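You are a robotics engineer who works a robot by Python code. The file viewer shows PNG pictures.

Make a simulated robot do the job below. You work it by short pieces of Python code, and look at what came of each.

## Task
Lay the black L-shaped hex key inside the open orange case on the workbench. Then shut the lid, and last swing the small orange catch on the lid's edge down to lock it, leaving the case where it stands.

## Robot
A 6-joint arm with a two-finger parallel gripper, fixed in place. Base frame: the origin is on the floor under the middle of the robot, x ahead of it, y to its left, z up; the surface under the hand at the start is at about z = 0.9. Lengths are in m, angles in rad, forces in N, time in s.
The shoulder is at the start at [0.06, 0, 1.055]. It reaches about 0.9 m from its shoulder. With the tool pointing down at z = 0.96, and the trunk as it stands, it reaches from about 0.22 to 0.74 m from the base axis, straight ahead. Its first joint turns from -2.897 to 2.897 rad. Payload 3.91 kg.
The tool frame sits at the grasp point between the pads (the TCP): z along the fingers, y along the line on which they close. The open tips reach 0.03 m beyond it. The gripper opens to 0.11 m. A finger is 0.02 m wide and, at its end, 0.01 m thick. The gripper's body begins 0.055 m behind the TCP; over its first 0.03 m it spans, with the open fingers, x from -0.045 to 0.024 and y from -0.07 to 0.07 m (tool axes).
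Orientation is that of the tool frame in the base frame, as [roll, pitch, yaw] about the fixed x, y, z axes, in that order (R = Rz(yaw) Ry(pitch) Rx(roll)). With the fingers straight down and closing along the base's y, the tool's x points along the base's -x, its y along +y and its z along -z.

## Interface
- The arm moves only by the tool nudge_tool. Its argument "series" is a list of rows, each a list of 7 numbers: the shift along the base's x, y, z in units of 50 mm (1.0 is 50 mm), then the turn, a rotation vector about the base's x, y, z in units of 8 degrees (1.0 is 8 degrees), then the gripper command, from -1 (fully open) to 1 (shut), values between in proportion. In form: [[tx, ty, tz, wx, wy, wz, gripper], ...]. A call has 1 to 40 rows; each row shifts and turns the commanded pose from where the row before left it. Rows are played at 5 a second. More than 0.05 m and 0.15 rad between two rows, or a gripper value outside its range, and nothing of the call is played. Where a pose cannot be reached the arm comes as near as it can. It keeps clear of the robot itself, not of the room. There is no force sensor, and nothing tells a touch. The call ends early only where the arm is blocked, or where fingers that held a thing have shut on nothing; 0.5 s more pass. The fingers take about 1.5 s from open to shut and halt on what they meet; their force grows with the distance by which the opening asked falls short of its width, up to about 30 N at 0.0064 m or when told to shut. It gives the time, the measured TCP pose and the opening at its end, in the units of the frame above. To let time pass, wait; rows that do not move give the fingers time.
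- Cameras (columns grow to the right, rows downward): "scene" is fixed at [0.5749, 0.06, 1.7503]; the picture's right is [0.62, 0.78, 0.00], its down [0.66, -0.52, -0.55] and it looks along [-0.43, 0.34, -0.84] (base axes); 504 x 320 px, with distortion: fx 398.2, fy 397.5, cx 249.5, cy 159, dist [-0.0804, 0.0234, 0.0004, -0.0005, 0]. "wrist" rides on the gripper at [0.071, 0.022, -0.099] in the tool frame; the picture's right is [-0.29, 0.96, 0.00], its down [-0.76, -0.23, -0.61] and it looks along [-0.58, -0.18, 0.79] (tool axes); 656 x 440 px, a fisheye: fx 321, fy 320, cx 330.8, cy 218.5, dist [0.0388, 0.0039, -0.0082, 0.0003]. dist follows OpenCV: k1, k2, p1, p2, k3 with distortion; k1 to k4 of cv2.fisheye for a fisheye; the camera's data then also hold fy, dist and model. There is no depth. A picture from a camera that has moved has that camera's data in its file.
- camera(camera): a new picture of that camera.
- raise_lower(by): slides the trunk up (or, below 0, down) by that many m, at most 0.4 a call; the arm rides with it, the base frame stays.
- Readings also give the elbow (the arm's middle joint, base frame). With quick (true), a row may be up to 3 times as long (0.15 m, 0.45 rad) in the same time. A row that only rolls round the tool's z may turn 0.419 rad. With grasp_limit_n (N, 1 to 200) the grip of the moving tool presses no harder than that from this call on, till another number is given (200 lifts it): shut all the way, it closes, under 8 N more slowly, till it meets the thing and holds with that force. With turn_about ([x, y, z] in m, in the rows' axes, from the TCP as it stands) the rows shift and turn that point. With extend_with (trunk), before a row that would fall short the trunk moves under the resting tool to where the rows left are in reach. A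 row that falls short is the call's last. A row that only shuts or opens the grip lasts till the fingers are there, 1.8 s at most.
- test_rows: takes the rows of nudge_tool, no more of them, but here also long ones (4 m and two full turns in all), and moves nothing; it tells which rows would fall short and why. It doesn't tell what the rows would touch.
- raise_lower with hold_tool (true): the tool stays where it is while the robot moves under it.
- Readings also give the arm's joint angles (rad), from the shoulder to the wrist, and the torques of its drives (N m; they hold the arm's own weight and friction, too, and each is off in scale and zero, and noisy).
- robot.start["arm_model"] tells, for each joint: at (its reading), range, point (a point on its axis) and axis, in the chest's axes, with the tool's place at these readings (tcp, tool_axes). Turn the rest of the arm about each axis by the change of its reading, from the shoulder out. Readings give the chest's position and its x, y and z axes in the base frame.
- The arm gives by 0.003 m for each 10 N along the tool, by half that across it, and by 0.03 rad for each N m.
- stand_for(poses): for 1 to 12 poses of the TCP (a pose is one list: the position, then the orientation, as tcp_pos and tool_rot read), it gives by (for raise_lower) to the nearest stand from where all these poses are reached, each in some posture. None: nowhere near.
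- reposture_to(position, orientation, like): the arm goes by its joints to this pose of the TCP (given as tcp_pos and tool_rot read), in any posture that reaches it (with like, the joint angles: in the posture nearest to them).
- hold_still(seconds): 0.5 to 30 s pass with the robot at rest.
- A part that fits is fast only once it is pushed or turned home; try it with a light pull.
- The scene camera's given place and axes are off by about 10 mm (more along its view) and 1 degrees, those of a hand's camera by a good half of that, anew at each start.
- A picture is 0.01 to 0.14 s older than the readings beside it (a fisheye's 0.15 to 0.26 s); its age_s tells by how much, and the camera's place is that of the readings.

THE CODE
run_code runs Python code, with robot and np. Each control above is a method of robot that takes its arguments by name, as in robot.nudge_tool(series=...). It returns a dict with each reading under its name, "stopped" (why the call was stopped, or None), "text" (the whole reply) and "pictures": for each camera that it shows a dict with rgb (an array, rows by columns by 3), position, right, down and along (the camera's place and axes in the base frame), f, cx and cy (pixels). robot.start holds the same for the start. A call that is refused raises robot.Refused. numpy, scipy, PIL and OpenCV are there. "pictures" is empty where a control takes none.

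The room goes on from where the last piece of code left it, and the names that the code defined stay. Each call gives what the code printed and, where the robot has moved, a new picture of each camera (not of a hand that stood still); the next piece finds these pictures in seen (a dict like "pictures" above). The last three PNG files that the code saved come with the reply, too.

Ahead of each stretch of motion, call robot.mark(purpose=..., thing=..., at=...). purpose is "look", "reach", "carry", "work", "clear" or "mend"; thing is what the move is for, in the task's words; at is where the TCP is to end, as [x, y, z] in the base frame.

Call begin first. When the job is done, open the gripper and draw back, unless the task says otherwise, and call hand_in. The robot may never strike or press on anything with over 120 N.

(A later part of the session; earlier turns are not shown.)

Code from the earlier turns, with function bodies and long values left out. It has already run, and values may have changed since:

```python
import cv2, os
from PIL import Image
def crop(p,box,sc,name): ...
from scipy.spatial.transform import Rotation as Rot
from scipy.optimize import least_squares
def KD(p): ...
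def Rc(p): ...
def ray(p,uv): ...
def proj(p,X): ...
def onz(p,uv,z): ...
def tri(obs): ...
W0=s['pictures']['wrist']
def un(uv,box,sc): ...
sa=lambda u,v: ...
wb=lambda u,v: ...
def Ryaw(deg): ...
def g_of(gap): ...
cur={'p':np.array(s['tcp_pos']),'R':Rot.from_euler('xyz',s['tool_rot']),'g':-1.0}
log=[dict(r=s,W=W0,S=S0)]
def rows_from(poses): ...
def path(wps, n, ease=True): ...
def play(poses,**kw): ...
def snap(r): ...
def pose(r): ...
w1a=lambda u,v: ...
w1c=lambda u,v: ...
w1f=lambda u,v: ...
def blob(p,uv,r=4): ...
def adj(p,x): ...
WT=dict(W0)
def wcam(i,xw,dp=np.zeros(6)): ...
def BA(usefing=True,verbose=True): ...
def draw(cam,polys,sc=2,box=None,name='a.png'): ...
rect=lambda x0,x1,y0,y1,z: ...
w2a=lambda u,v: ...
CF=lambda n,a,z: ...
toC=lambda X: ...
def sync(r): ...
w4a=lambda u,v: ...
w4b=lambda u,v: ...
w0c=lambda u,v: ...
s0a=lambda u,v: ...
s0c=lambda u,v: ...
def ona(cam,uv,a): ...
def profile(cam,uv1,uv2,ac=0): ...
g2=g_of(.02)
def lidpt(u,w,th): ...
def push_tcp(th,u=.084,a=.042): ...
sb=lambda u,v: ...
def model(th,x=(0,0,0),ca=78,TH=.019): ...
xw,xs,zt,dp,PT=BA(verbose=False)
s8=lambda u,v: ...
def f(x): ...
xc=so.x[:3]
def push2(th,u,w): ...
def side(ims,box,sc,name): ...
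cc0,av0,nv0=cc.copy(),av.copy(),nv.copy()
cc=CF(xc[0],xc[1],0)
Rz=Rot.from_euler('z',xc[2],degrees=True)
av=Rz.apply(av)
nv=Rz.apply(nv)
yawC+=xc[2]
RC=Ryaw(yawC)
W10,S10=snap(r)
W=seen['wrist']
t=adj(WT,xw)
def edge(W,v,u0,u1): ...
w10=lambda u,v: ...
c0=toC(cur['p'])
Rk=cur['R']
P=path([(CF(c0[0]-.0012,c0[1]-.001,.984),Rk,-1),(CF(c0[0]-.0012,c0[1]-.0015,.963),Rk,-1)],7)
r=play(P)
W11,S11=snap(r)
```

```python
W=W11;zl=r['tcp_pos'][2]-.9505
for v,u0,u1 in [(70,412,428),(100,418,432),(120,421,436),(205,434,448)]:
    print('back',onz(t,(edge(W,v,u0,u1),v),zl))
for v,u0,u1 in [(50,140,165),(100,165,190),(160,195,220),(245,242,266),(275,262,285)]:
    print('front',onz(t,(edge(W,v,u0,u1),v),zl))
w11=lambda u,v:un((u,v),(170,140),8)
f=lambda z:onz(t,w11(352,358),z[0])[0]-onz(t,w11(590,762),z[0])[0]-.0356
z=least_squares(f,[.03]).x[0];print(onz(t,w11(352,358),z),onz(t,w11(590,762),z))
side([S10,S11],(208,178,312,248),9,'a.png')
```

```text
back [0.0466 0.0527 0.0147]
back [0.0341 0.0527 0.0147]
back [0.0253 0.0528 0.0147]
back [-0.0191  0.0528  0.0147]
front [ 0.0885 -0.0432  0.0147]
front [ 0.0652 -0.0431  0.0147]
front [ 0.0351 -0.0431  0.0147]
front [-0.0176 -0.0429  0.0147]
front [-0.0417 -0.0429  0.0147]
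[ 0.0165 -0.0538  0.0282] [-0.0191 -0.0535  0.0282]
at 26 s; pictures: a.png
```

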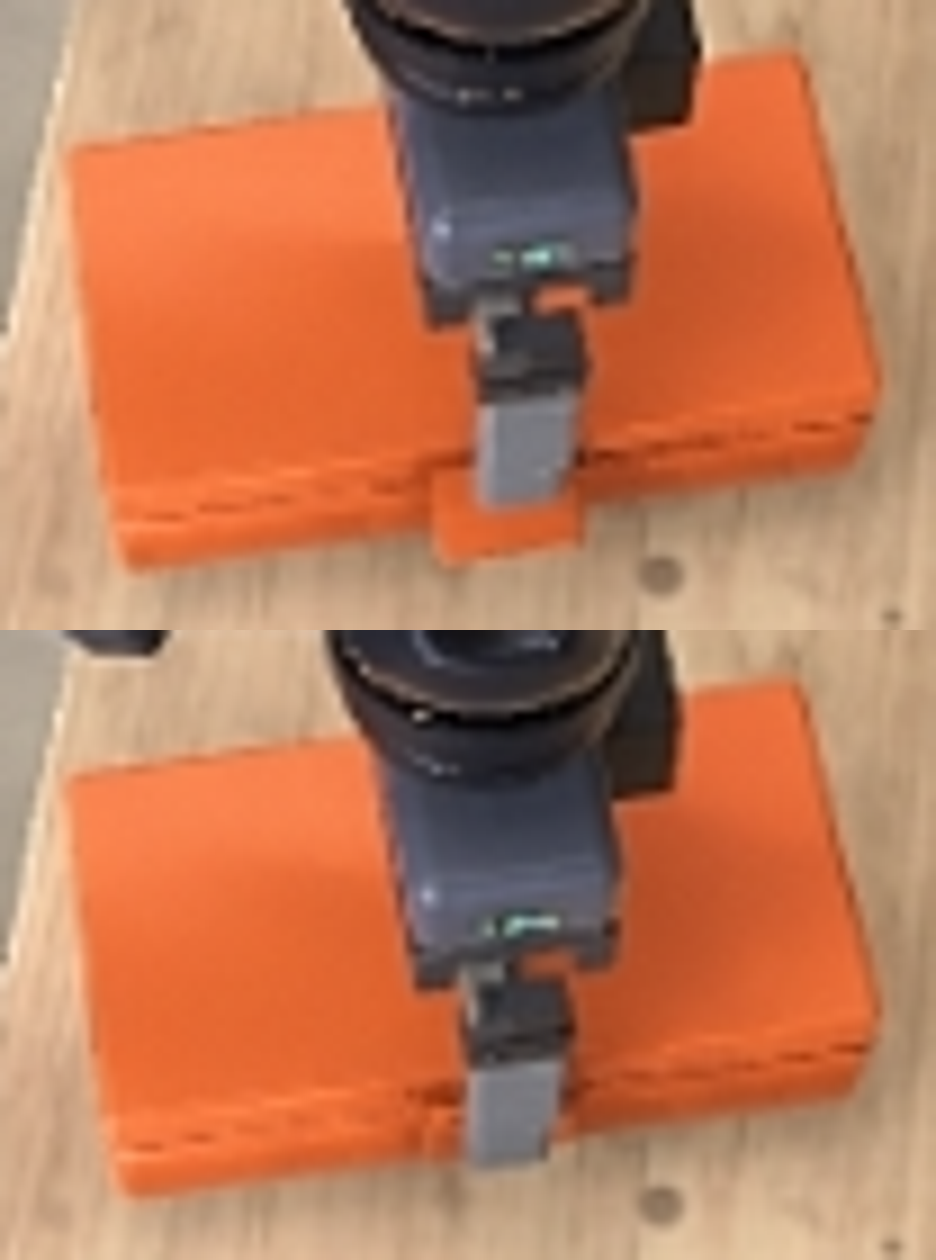

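```python
sync(r);c0=toC(cur['p']);Rk=cur['R']
P=path([(CF(c0[0]+.001,c0[1],.963),Rk,-1),(CF(c0[0]+.001,c0[1]+.001,.949),Rk,-1)],5)
r=play(P)
W12,S12=snap(r);print(toC(np.array(r['tcp_pos'])))
if r['stopped'] is None and r['tcp_pos'][2]<.952:
    r=play([(cur['p'],cur['R'],g_of(.094))],grasp_limit_n=15)
W13,S13=snap(r)
side([S11,S12,S13],(212,205,312,248),9,'a.png');side([W12,W13],(170,110,490,300),3,'b.png')
```

```text
time_s: 27.2
tcp_pos: [0.2706, 0.3231, 0.9459]
tool_rot: [3.141, -0.001, -2.076]
finger_gap: 0.1081
joint angles: [-0.991, 0.49, 0.0, 1.777, 0.003, 0.873, -0.077]
joint torques: [0.18, -13.74, 0.4, -5.38, 0.02, 0.0, 0.0]
elbow: [0.1382, 0.1196, 1.3897]
joints allow a turn about the tool's z of: [2.967, -2.793]
trunk travel left (down, up): [-0.495, 0.095]
chest position: [-0.0006, 0.0013, 1.0552]
chest axes: [[1.0, 0.0, -0.0002], [0.0, 1.0, -0.0012], [0.0002, 0.0012, 1.0]]
stopped None cmd [0.2682 0.3238 0.949 ] err [ 0.0024 -0.0007 -0.0031] [ 0.0031  0.0076 -0.    ]
[0.0059 0.0001 0.9459]
time_s: 27.8
tcp_pos: [0.2705, 0.3232, 0.9459]
tool_rot: [3.141, -0.001, -2.076]
finger_gap: 0.1081
joint angles: [-0.993, 0.49, 0.0, 1.777, 0.002, 0.873, -0.075]
joint torques: [-0.66, -13.55, 0.16, -5.05, 0.23, 0.03, 0.04]
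elbow: [0.1382, 0.1196, 1.3897]
joints allow a turn about the tool's z of: [2.967, -2.793]
trunk travel left (down, up): [-0.495, 0.095]
chest position: [-0.0005, 0.0012, 1.0553]
chest axes: [[1.0, -0.0001, -0.0002], [0.0001, 1.0, -0.0011], [0.0002, 0.0011, 1.0]]
stopped None cmd [0.2682 0.3238 0.949 ] err [ 0.0023 -0.0006 -0.0031] [ 0.0031  0.0076 -0.    ]
at 28 s; pictures: scene, wrist, a.png, b.png
```

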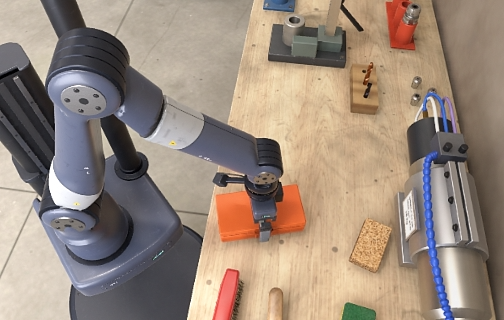

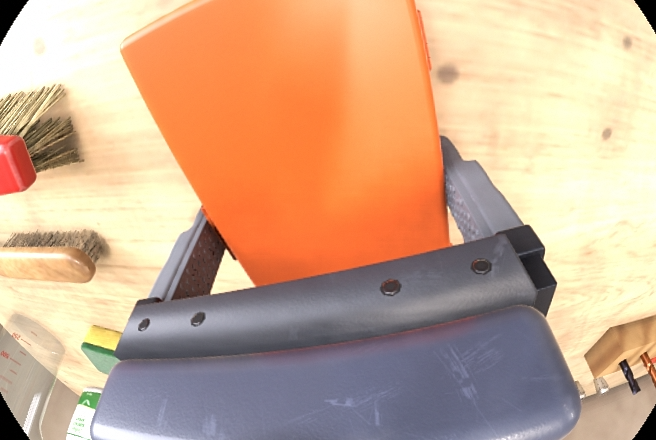

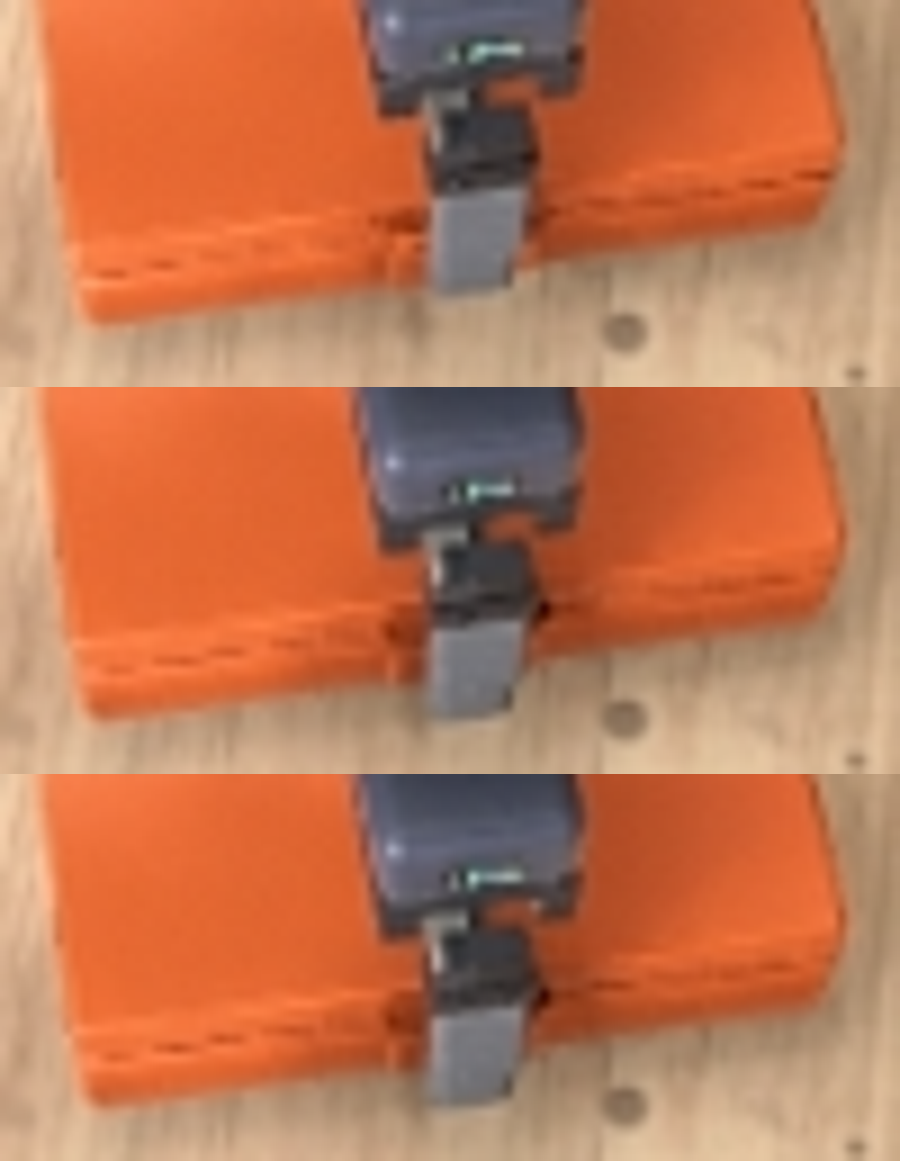

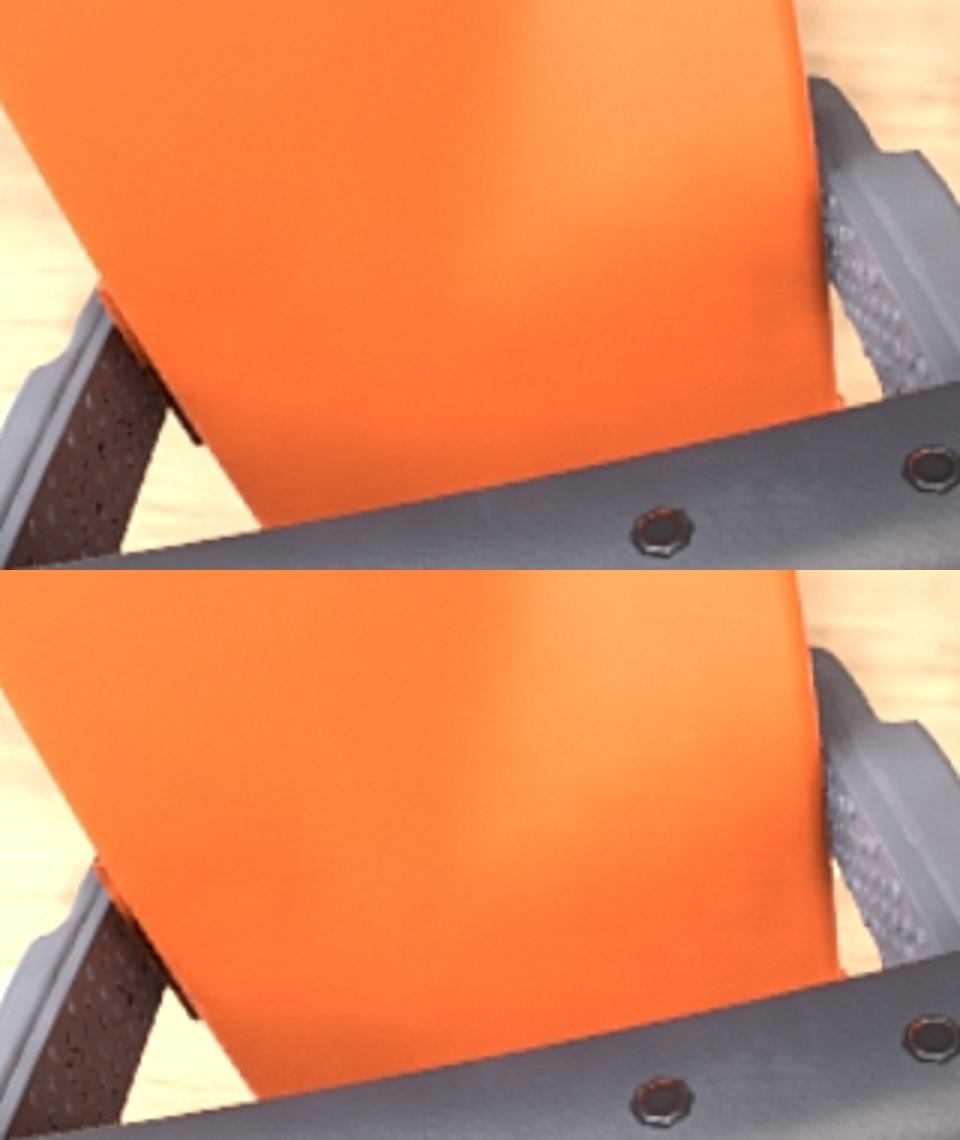

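```python
q=robot.camera(camera='wrist');print(q['text']);W=q['pictures']['wrist'];zl=r['tcp_pos'][2]-.9505
for WW in (W12,W13,W):
    print([onz(t,(edge(WW,v,u0,u1),v),zl)[:2] for v,u0,u1 in [(90,422,440),(125,428,446),(70,120,145),(130,152,178),(185,182,205),(275,238,262)]])
ims=[np.array(Image.fromarray(i['rgb']).crop((165,190,255,290)).resize((630,700),Image.BICUBIC)) for i in (W12,W)]
Image.fromarray(np.hstack(ims)).save('a.png')
ims=[np.array(Image.fromarray(i['rgb']).crop((425,125,565,290)).resize((560,660),Image.BICUBIC)) for i in (W12,W)]
Image.fromarray(np.hstack(ims)).save('b.png')
crop(W,(190,195,250,270),14,'c.png')
```

```text
taken
[array([0.0438, 0.0522]), array([0.0308, 0.0522]), array([ 0.0841, -0.0428]), array([ 0.059 , -0.0427]), array([ 0.0337, -0.0426]), array([-0.0201, -0.0427])]
[array([0.0437, 0.0526]), array([0.0307, 0.0525]), array([ 0.0845, -0.0437]), array([ 0.0594, -0.0437]), array([ 0.034 , -0.0436]), array([-0.0198, -0.0437])]
[array([0.0437, 0.0526]), array([0.0307, 0.0525]), array([ 0.0845, -0.0437]), array([ 0.0594, -0.0437]), array([ 0.034 , -0.0436]), array([-0.0198, -0.0438])]
at 28 s; pictures: a.png, b.png, c.png
```

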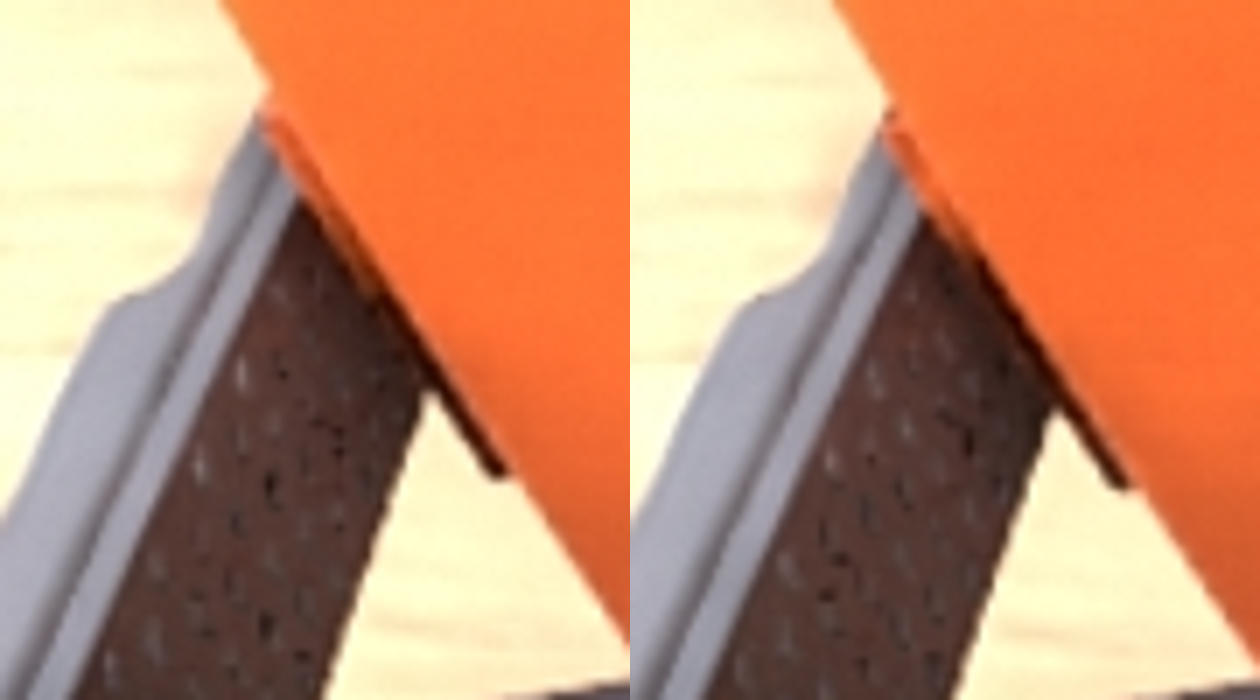

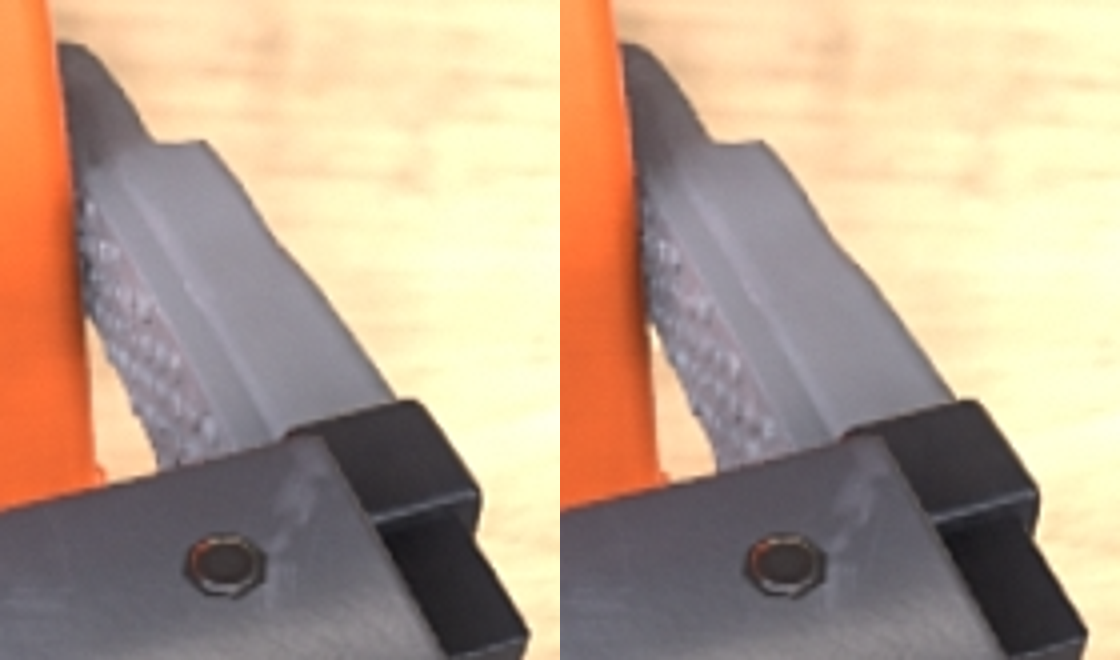

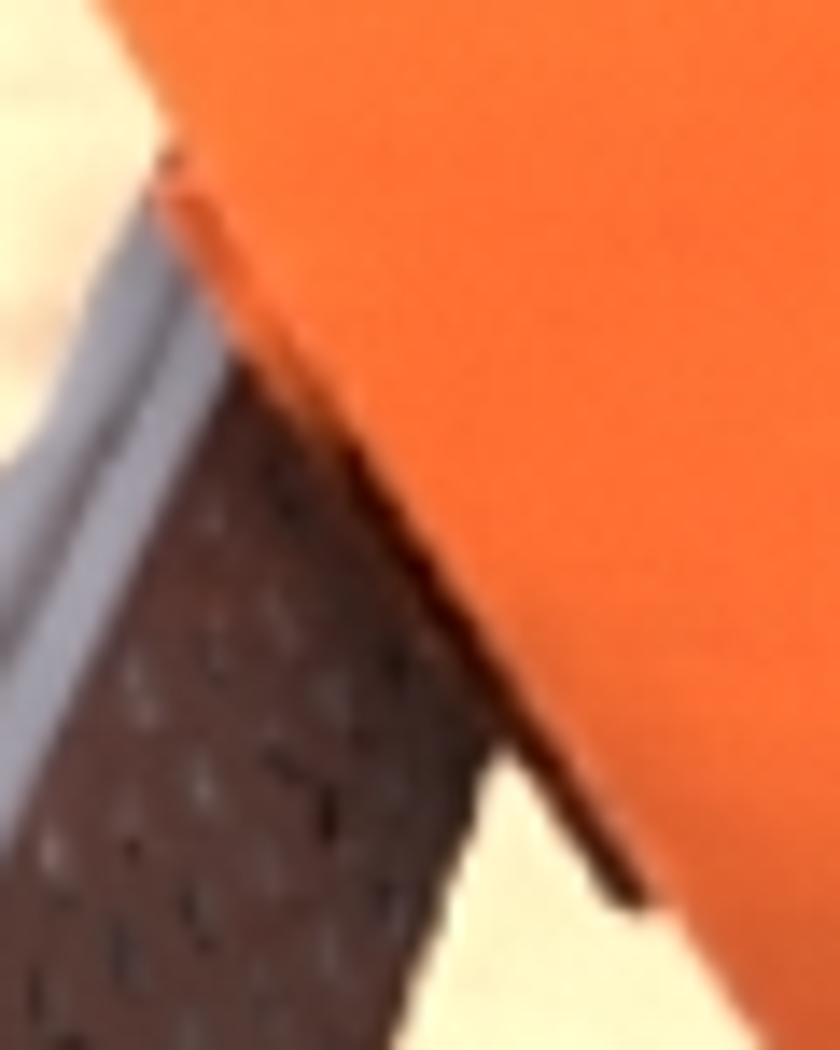

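```python
print(t['position'])
c14=lambda u,v:un((u,v),(190,195),14)
def byw(u1,u2,w):
    z=least_squares(lambda z:onz(t,u1,z[0])[0]-onz(t,u2,z[0])[0]-w,[.03]).x[0];return onz(t,u1,z),onz(t,u2,z)
def onx(uv,x):
    o,d=ray(t,uv);return o+d*(x-o[0])/d[0]
print('catch root',*byw(c14(147,195),c14(622,917),.0356))
print('front pad near edge',onx(c14(232,365),.0094),onx(c14(0,865),.0094),'far edge',onx(c14(500,745),-.0094),onx(c14(388,1045),-.0094))
b4=lambda u,v:un((u-560,v),(425,125),4)
print('rear pad near',onx(b4(645,197),.0094),onx(b4(790,452),.0094),'far',onx(b4(650,320),-.0094),onx(b4(720,470),-.0094))
def shift(A,B,box):
    a=cv2.cvtColor(A['rgb'],cv2.COLOR_RGB2GRAY).astype(np.float32)[box[1]:box[3],box[0]:box[2]];b=cv2.cvtColor(B['rgb'],cv2.COLOR_RGB2GRAY).astype(np.float32)[box[1]:box[3],box[0]:box[2]]
    return cv2.findTransformECC(a,b,np.eye(2,3,dtype=np.float32),cv2.MOTION_TRANSLATION)[1][:,2]
for nm,WW in dict(W10=W10,W11=W11,W12=W12,W13=W).items():
    print(nm,'finger outer edges',[round(edge(WW,v,u0,u1),2) for v,u0,u1 in[(200,495,515),(215,505,525),(260,155,175),(280,145,165)]])
print('W0',[round(edge(W0,v,u0,u1),2) for v,u0,u1 in[(260,155,172),(280,145,162)]])
for nm,WW,rr,v,u0,u1 in (('10',W10,log[10]['r'],30,398,415),('11',W11,log[11]['r'],40,408,425),('12',W12,log[12]['r'],45,420,438),('13',W,r,45,420,438)):
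    print('knuckle',nm,onz(t,(edge(WW,v,u0,u1),v),rr['tcp_pos'][2]-.932))
for i,uvs in {10:[(424,56),(572,108),(586,27)],11:[(434,66),(590,123),(608,36)],12:[(446,73),(605,133),(625,42)],13:[(447,73),(606,133),(627,42)]}.items():
    print(i,[np.round(np.array(blob(log[i]['W'],uv,12 if k=='knot9' else 8))-proj(wcam(i,xw),PT[k])[0],1) for k,uv in zip(('knot9','knot8','knot11'),uvs)])
```

```text
[ 0.0778  0.028  -0.1082]
catch root [ 0.0149 -0.056   0.0098] [-0.0207 -0.0557  0.0098]
front pad near edge [ 0.0094 -0.0545  0.0066] [ 0.0094 -0.0544 -0.0179] far edge [-0.0094 -0.0541  0.0072] [-0.0094 -0.0544 -0.0078]
rear pad near [ 0.0094  0.0536 -0.0037] [ 0.0094  0.0539 -0.0415] far [-0.0094  0.054   0.0012] [-0.0094  0.0539 -0.0232]
W10 finger outer edges [np.float64(506.97), np.float64(517.39), np.float64(155.33), np.float64(153.31)]
W11 finger outer edges [np.float64(508.59), np.float64(519.25), np.float64(160.83), np.float64(149.5)]
W12 finger outer edges [np.float64(507.22), np.float64(517.96), np.float64(166.98), np.float64(152.67)]
W13 finger outer edges [np.float64(506.97), np.float64(517.6), np.float64(167.43), np.float64(150.5)]
W0 [np.float64(163.17), np.float64(152.12)]
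knuckle 10 [0.0578 0.059  0.054 ]
knuckle 11 [0.0552 0.0586 0.0332]
knuckle 12 [0.0556 0.0578 0.0139]
knuckle 13 [0.0556 0.058  0.0139]
10 [array([-1.3, -1.4]), array([ 1.1, -0.8]), array([-0.3, -0.8])]
11 [array([ 0.7, -3.4]), array([ 3.7, -1.1]), array([ 2.8, -1.3])]
12 [array([-3.3,  0.6]), array([-0.9,  0.7]), array([-1.9,  1.3])]
13 [array([-1.9,  0.6]), array([0.9, 1.1]), array([-0. ,  1.4])]
at 28 s; pictures: none, as the robot has not moved
```

```python
r=play([(cur['p'],cur['R'],1.0)],grasp_limit_n=20)
W14,S14=snap(r);W=W14;zl=r['tcp_pos'][2]-.9505
print('finger outer edges',[round(edge(W,v,u0,u1),2) for v,u0,u1 in[(200,490,515),(215,500,525)]])
print([onz(t,(edge(W,v,u0,u1),v),zl)[:2] for v,u0,u1 in [(90,418,440),(125,424,446),(70,115,145),(130,148,178),(185,178,205),(275,238,262)]])
side([S13,S14],(212,205,312,248),9,'a.png');side([W13,W14],(170,110,490,300),3,'b.png')
```

```text
time_s: 28.4
tcp_pos: [0.2702, 0.3234, 0.9459]
tool_rot: [3.141, -0.001, -2.076]
finger_gap: 0.108
joint angles: [-0.993, 0.49, 0.0, 1.777, 0.002, 0.873, -0.073]
joint torques: [-0.58, -13.51, 0.43, -4.62, 0.26, -0.14, -0.06]
elbow: [0.1375, 0.1215, 1.3899]
joints allow a turn about the tool's z of: [2.967, -2.793]
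trunk travel left (down, up): [-0.495, 0.095]
chest position: [-0.0006, 0.0012, 1.0553]
chest axes: [[1.0, 0.0, -0.0002], [0.0, 1.0, -0.0011], [0.0002, 0.0011, 1.0]]
stopped None cmd [0.2682 0.3238 0.949 ] err [ 0.002  -0.0004 -0.0031] [ 0.0031  0.0076 -0.    ]
finger outer edges [np.float64(506.64), np.float64(517.47)]
[array([0.0437, 0.0526]), array([0.0307, 0.0525]), array([ 0.0846, -0.0437]), array([ 0.0594, -0.0437]), array([ 0.034 , -0.0436]), array([-0.0198, -0.0437])]
at 28 s; pictures: scene, wrist, a.png, b.png
```

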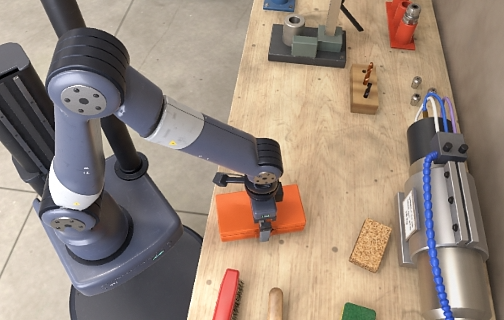

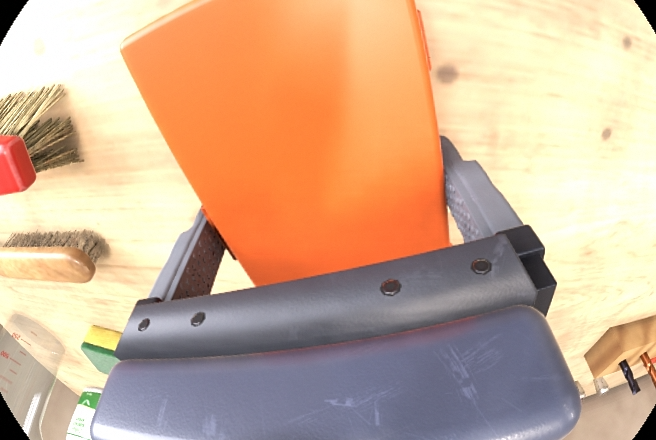

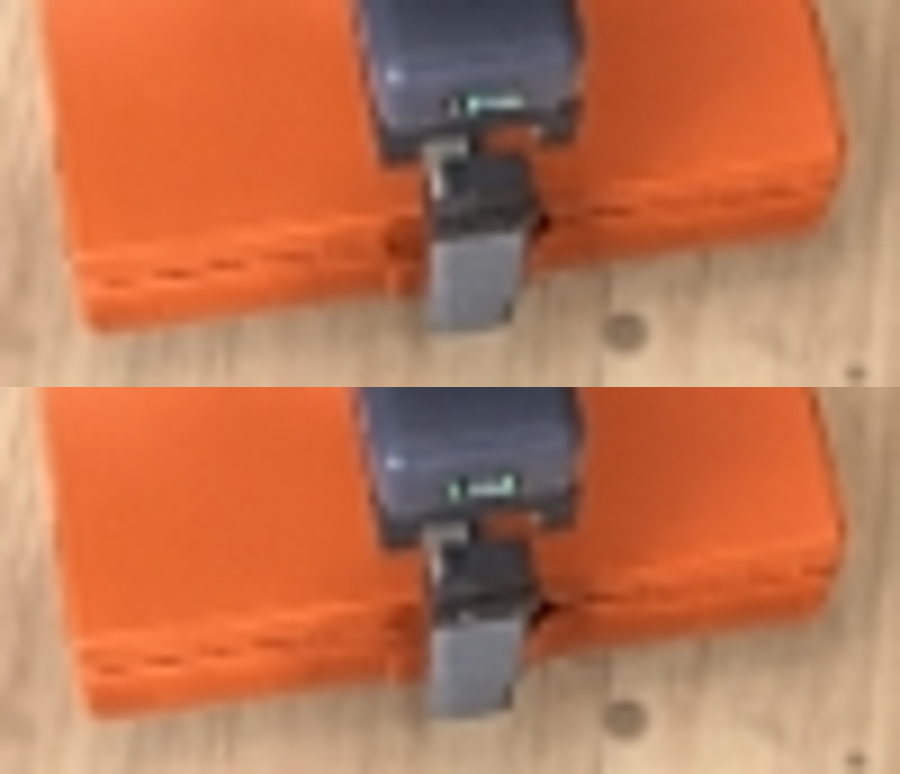

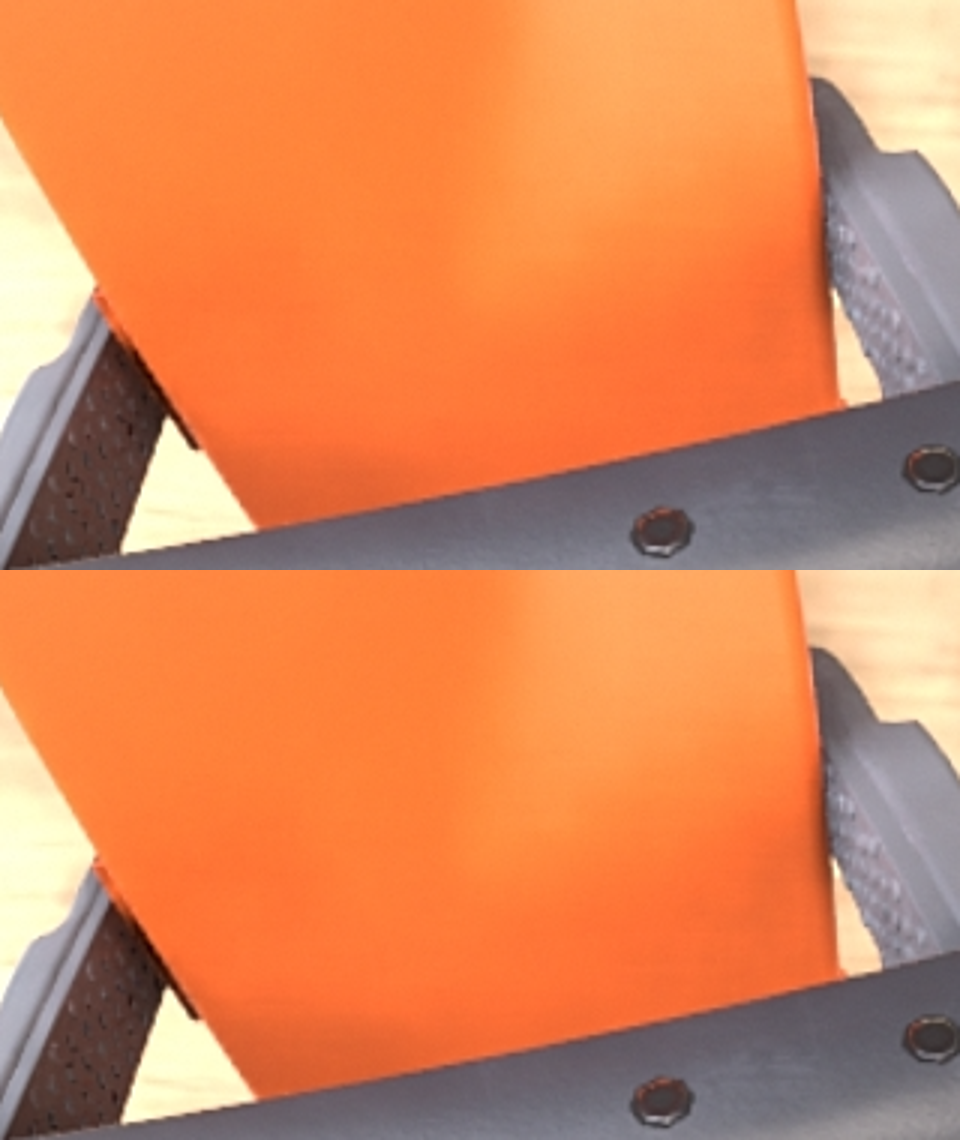

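```python
sync(r)
robot.mark(purpose='clear',thing='small orange catch on the lid',at=[float(v) for v in cur['p']+[0,0,.05]])
r=play([(cur['p'],cur['R'],-1.0)])
W15,S15=snap(r);W=W15;zl=r['tcp_pos'][2]-.9505
print('finger outer edges',[round(edge(W,v,u0,u1),2) for v,u0,u1 in[(200,490,518),(215,500,528)]])
print([onz(t,(edge(W,v,u0,u1),v),zl)[:2] for v,u0,u1 in [(90,418,440),(125,424,446),(70,115,145),(130,148,178),(185,178,205),(275,238,262)]])
side([W14,W15],(170,110,490,300),3,'b.png')
```

```text
time_s: 29.2
tcp_pos: [0.2699, 0.3239, 0.946]
tool_rot: [3.141, -0.003, -2.076]
finger_gap: 0.1098
joint angles: [-0.993, 0.492, 0.0, 1.775, 0.002, 0.874, -0.075]
joint torques: [-0.11, -14.28, 0.22, -5.44, 0.17, 0.1, -0.06]
elbow: [0.1382, 0.1215, 1.3913]
joints allow a turn about the tool's z of: [2.967, -2.793]
trunk travel left (down, up): [-0.495, 0.095]
chest position: [-0.0006, 0.0014, 1.0552]
chest axes: [[1.0, 0.0, -0.0002], [0.0, 1.0, -0.0012], [0.0002, 0.0012, 1.0]]
stopped None cmd [0.2702 0.3234 0.9459] err [-0.0003  0.0005  0.0001] [-0.0018  0.001   0.    ]
finger outer edges [np.float64(510.41), np.float64(521.09)]
[array([0.0438, 0.0519]), array([0.0308, 0.0519]), array([ 0.0852, -0.0451]), array([ 0.06  , -0.0451]), array([ 0.0344, -0.045 ]), array([-0.0197, -0.0447])]
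at 29 s; pictures: scene, wrist, b.png
```

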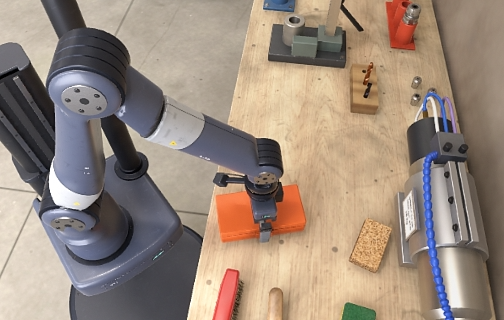

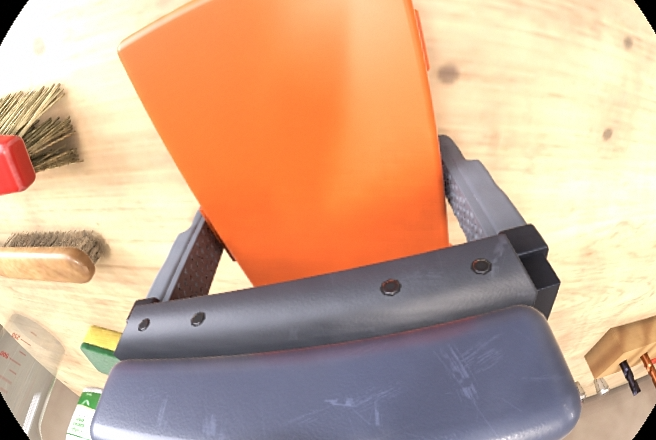

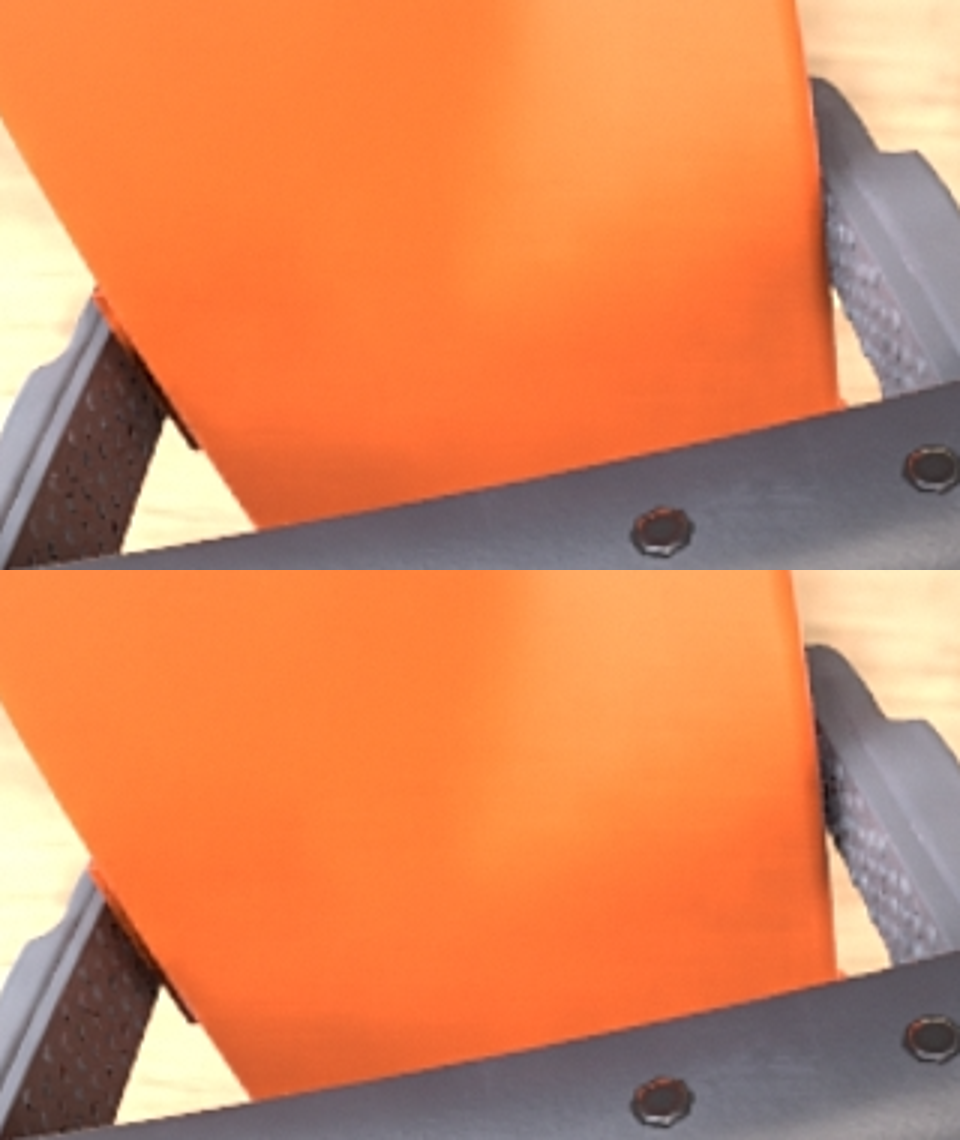

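```python
sync(r);c0=toC(cur['p']);Rk=cur['R']
robot.mark(purpose='clear',thing='orange case',at=[float(v) for v in CF(.10,-.03,1.02)])
r=play([(CF(c0[0]+dn,c0[1],c0[2]+dz),Rk,-1.) for dn,dz in((.0007,.0005),(.0008,.003),(.0008,.007),(.0008,.012))])
W16,S16=snap(r)
sh=shift(S15,S16,(212,225,245,246));print('case shift px',sh)
if np.abs(sh).max()<.9 and r['stopped'] is None:
    P=path([(CF(c0[0]+.0008,c0[1],.975),Rk,-1),(CF(c0[0]+.0008,c0[1],.995),Rk,-1),(CF(.03,-.008,1.01),Rk,-1),(CF(.10,-.03,1.02),Rk,-1)],12)
    r=play(P)
W17,S17=snap(r)
side([S15,S16,S17],(212,205,312,248),9,'a.png');crop(W17,(0,0,656,440),2,'b.png')
```

```text
time_s: 30.6
tcp_pos: [0.2701, 0.3235, 0.9585]
tool_rot: [3.141, -0.001, -2.076]
finger_gap: 0.1098
joint angles: [-0.993, 0.468, 0.0, 1.761, 0.002, 0.913, -0.075]
joint torques: [0.16, -14.25, 0.31, -5.2, 0.19, -0.01, -0.12]
elbow: [0.1366, 0.1129, 1.3951]
joints allow a turn about the tool's z of: [2.967, -2.793]
trunk travel left (down, up): [-0.495, 0.095]
chest position: [-0.0006, 0.0013, 1.0552]
chest axes: [[1.0, 0.0, -0.0002], [0.0, 1.0, -0.0012], [0.0002, 0.0012, 1.0]]
stopped None cmd [0.2706 0.3235 0.958 ] err [-0.0005 -0.      0.0005] [ 0.0018 -0.001  -0.    ]
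case shift px [-0.068  -0.2195]
time_s: 33.3
tcp_pos: [0.338, 0.2518, 1.0198]
tool_rot: [3.141, -0.001, -2.076]
finger_gap: 0.1098
joint angles: [-0.733, 0.332, 0.0, 1.724, 0.003, 1.086, -0.335]
joint torques: [-0.48, -12.25, 0.09, -6.52, 0.06, 0.12, -0.02]
elbow: [0.1263, 0.0587, 1.4089]
joints allow a turn about the tool's z of: [3.316, -2.618]
trunk travel left (down, up): [-0.495, 0.095]
chest position: [-0.0005, 0.0011, 1.0552]
chest axes: [[1.0, 0.0, -0.0003], [0.0, 1.0, -0.0009], [0.0003, 0.0009, 1.0]]
stopped None cmd [0.3386 0.2513 1.02  ] err [-0.0006  0.0005 -0.0002] [ 0.0018 -0.001  -0.    ]
at 33 s; pictures: scene, wrist, a.png, b.png
```

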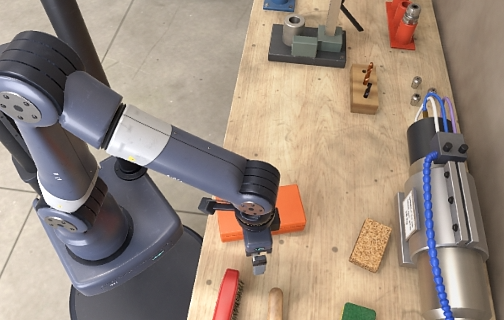

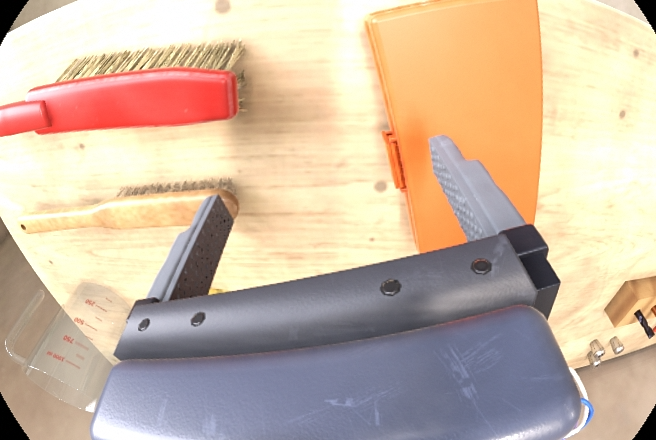

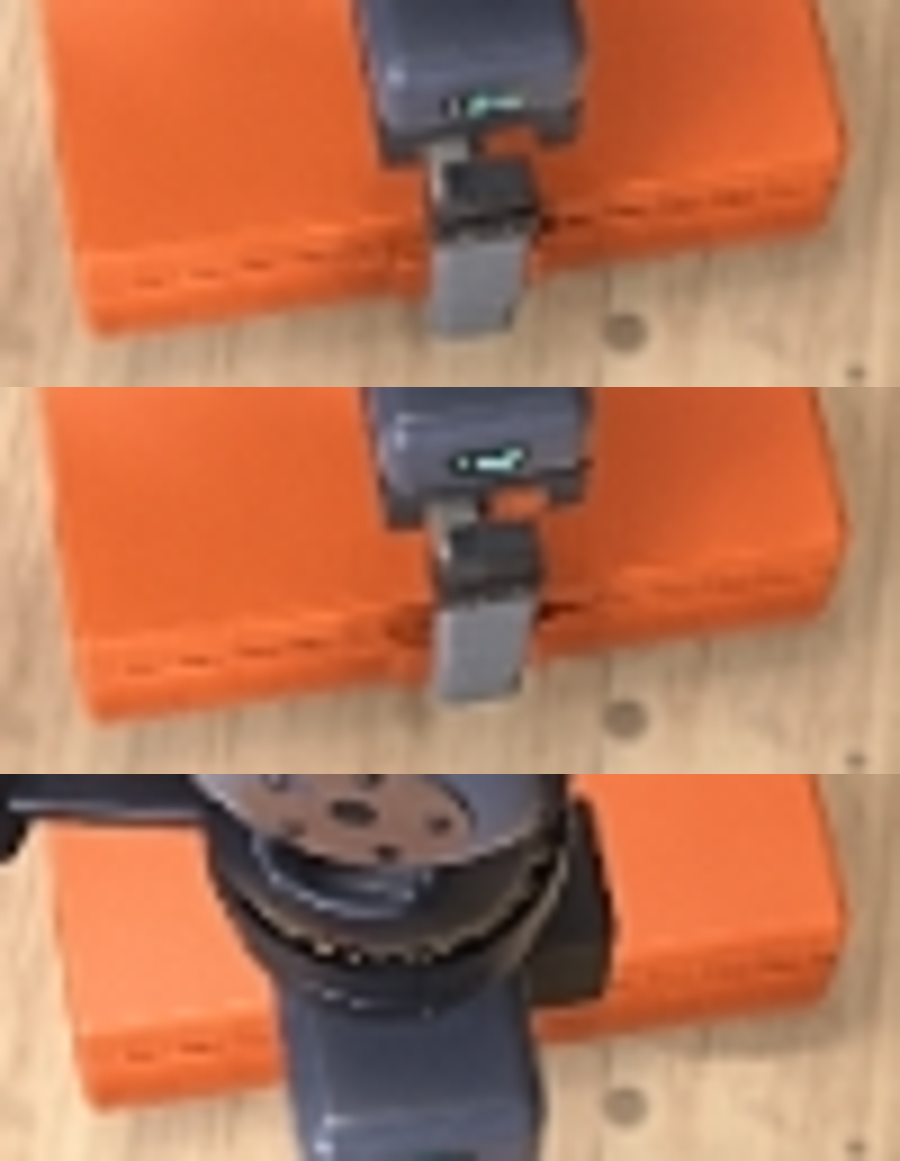

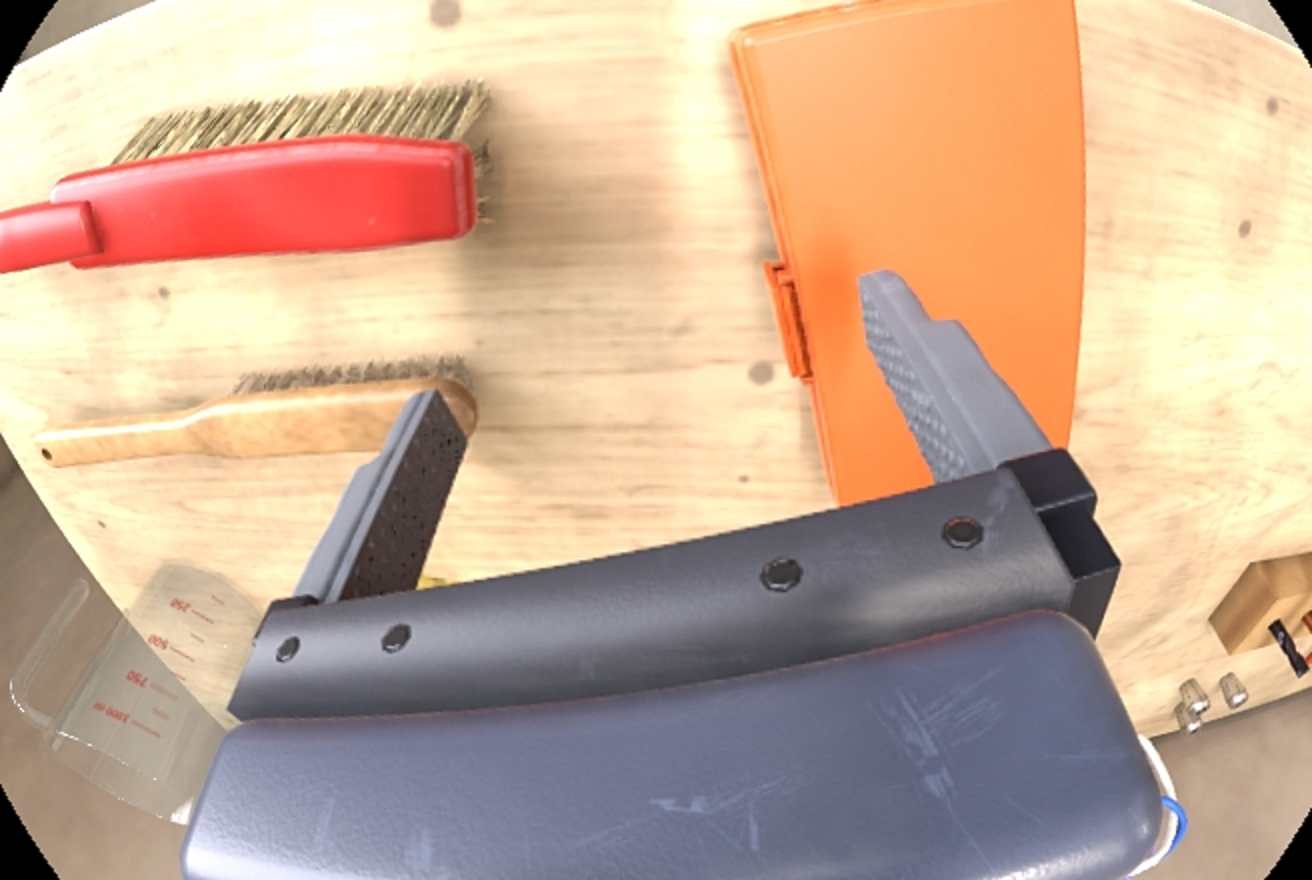

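```python
fr=[robot.camera(camera='wrist')['pictures']['wrist']['rgb'].astype(float) for _ in range(4)]
C17=wcam(17,xw);C17['rgb']=np.mean(fr+[W17['rgb']],0).round().astype(np.uint8);print(toC(C17['position']))
crop(C17,(365,120,425,200),14,'a.png')
g=C17['rgb'][122:156,374:408,1].astype(float);g=np.clip((g-40)/(190-40),0,1)*255
Image.fromarray(g.astype(np.uint8)).resize((1020,1020),Image.BICUBIC).save('b.png')
```

```text
[ 0.0712 -0.1075  1.1281]
at 33 s; pictures: a.png, b.png
```

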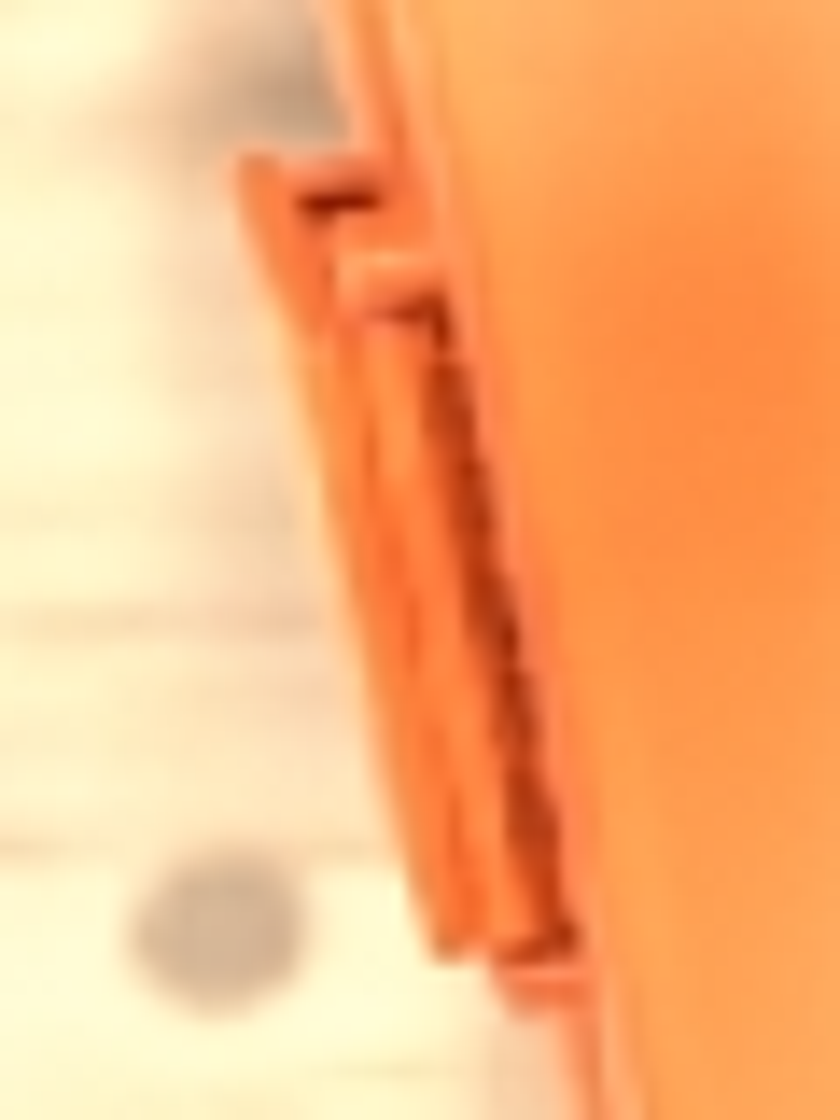

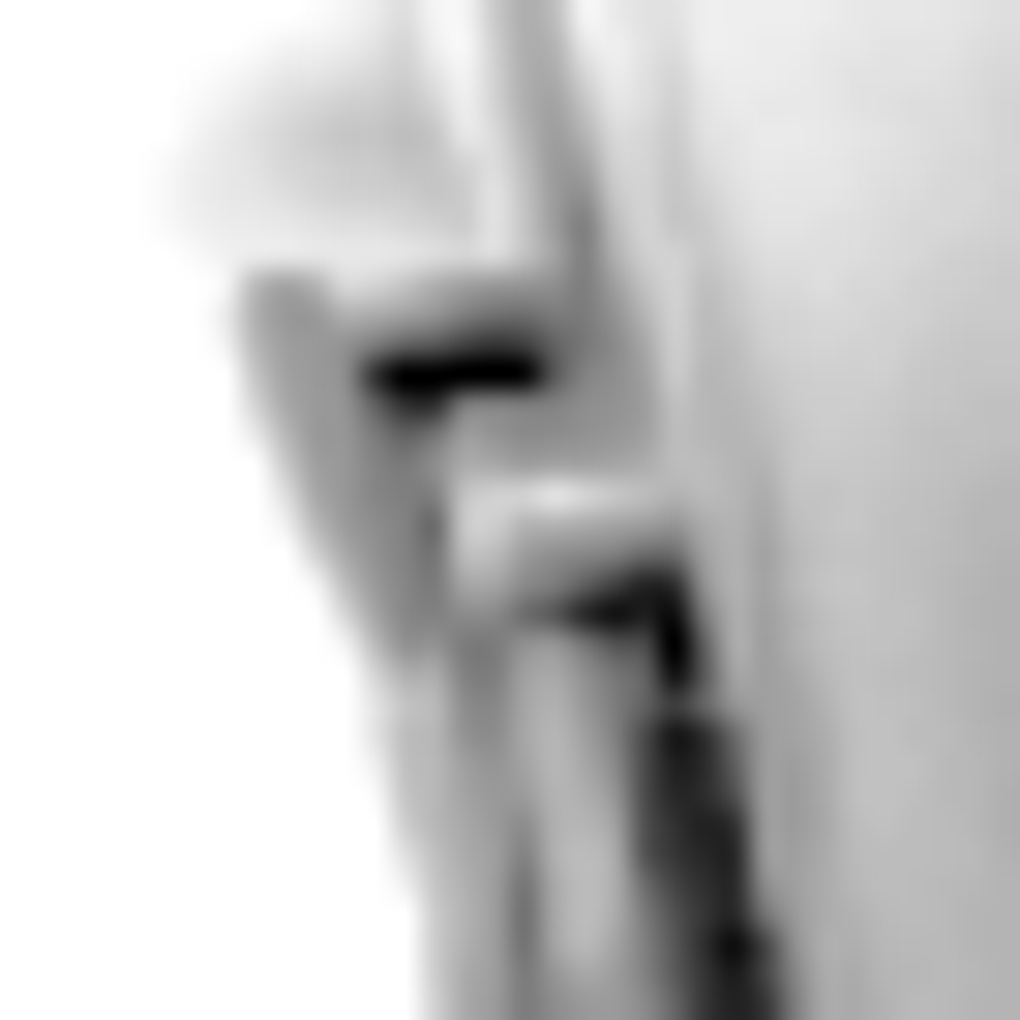

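```python
e14=lambda u,v:un((u,v),(365,120),14);e30=lambda u,v:un((u,v),(374,122),30)
b1=toC(onz(C17,e14(390,322),.9405));b2=toC(onz(C17,e14(515,945),.9405));print('barrel',b1,b2)
a0=(b1[1]+b2[1])/2-.0178
for nm,uv in dict(tip_out=(235,270),tip_mid=(280,272),tip_in=(325,275),root_out=(425,665),root_mid=(465,660),root_in=(505,655),hook_in=(365,375),hook_end=(548,372),keeper_out=(450,420),ear_out=(450,520),ear_root=(680,520)).items(): print(nm,ona(C17,e30(*uv),a0))
print('lid front',toC(onz(C17,e14(437,300),.941)),toC(onz(C17,e14(578,940),.941)),'wall bottom',toC(onz(C17,e14(362,130),.903)))
print('knot1',toC(onz(C17,e14(220,930),.898)),toC(PT['knot1']))
print('case shift',cc+.002*nv-cc0)
```

```text
barrel [ 0.0577 -0.0177  0.9405] [0.058  0.0172 0.9405]
tip_out [ 0.0618 -0.018   0.9179]
tip_mid [ 0.0608 -0.018   0.9187]
tip_in [ 0.0598 -0.018   0.9195]
root_out [ 0.0608 -0.018   0.9412]
root_mid [ 0.06   -0.018   0.9415]
root_in [ 0.0591 -0.018   0.9417]
hook_in [ 0.0598 -0.018   0.9257]
hook_end [ 0.0559 -0.018   0.9279]
keeper_out [ 0.0584 -0.018   0.9292]
ear_out [ 0.0592 -0.018   0.9344]
ear_root [ 0.0545 -0.018   0.9372]
lid front [ 0.0554 -0.0184  0.941 ] [0.0549 0.0175 0.941 ] wall bottom [ 0.0542 -0.0112  0.903 ]
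knot1 [0.0723 0.0394 0.898 ] [0.0694 0.0389 0.8979]
case shift [ 0.0062 -0.0049  0.    ]
at 33 s; pictures: none, as the robot has not moved
```

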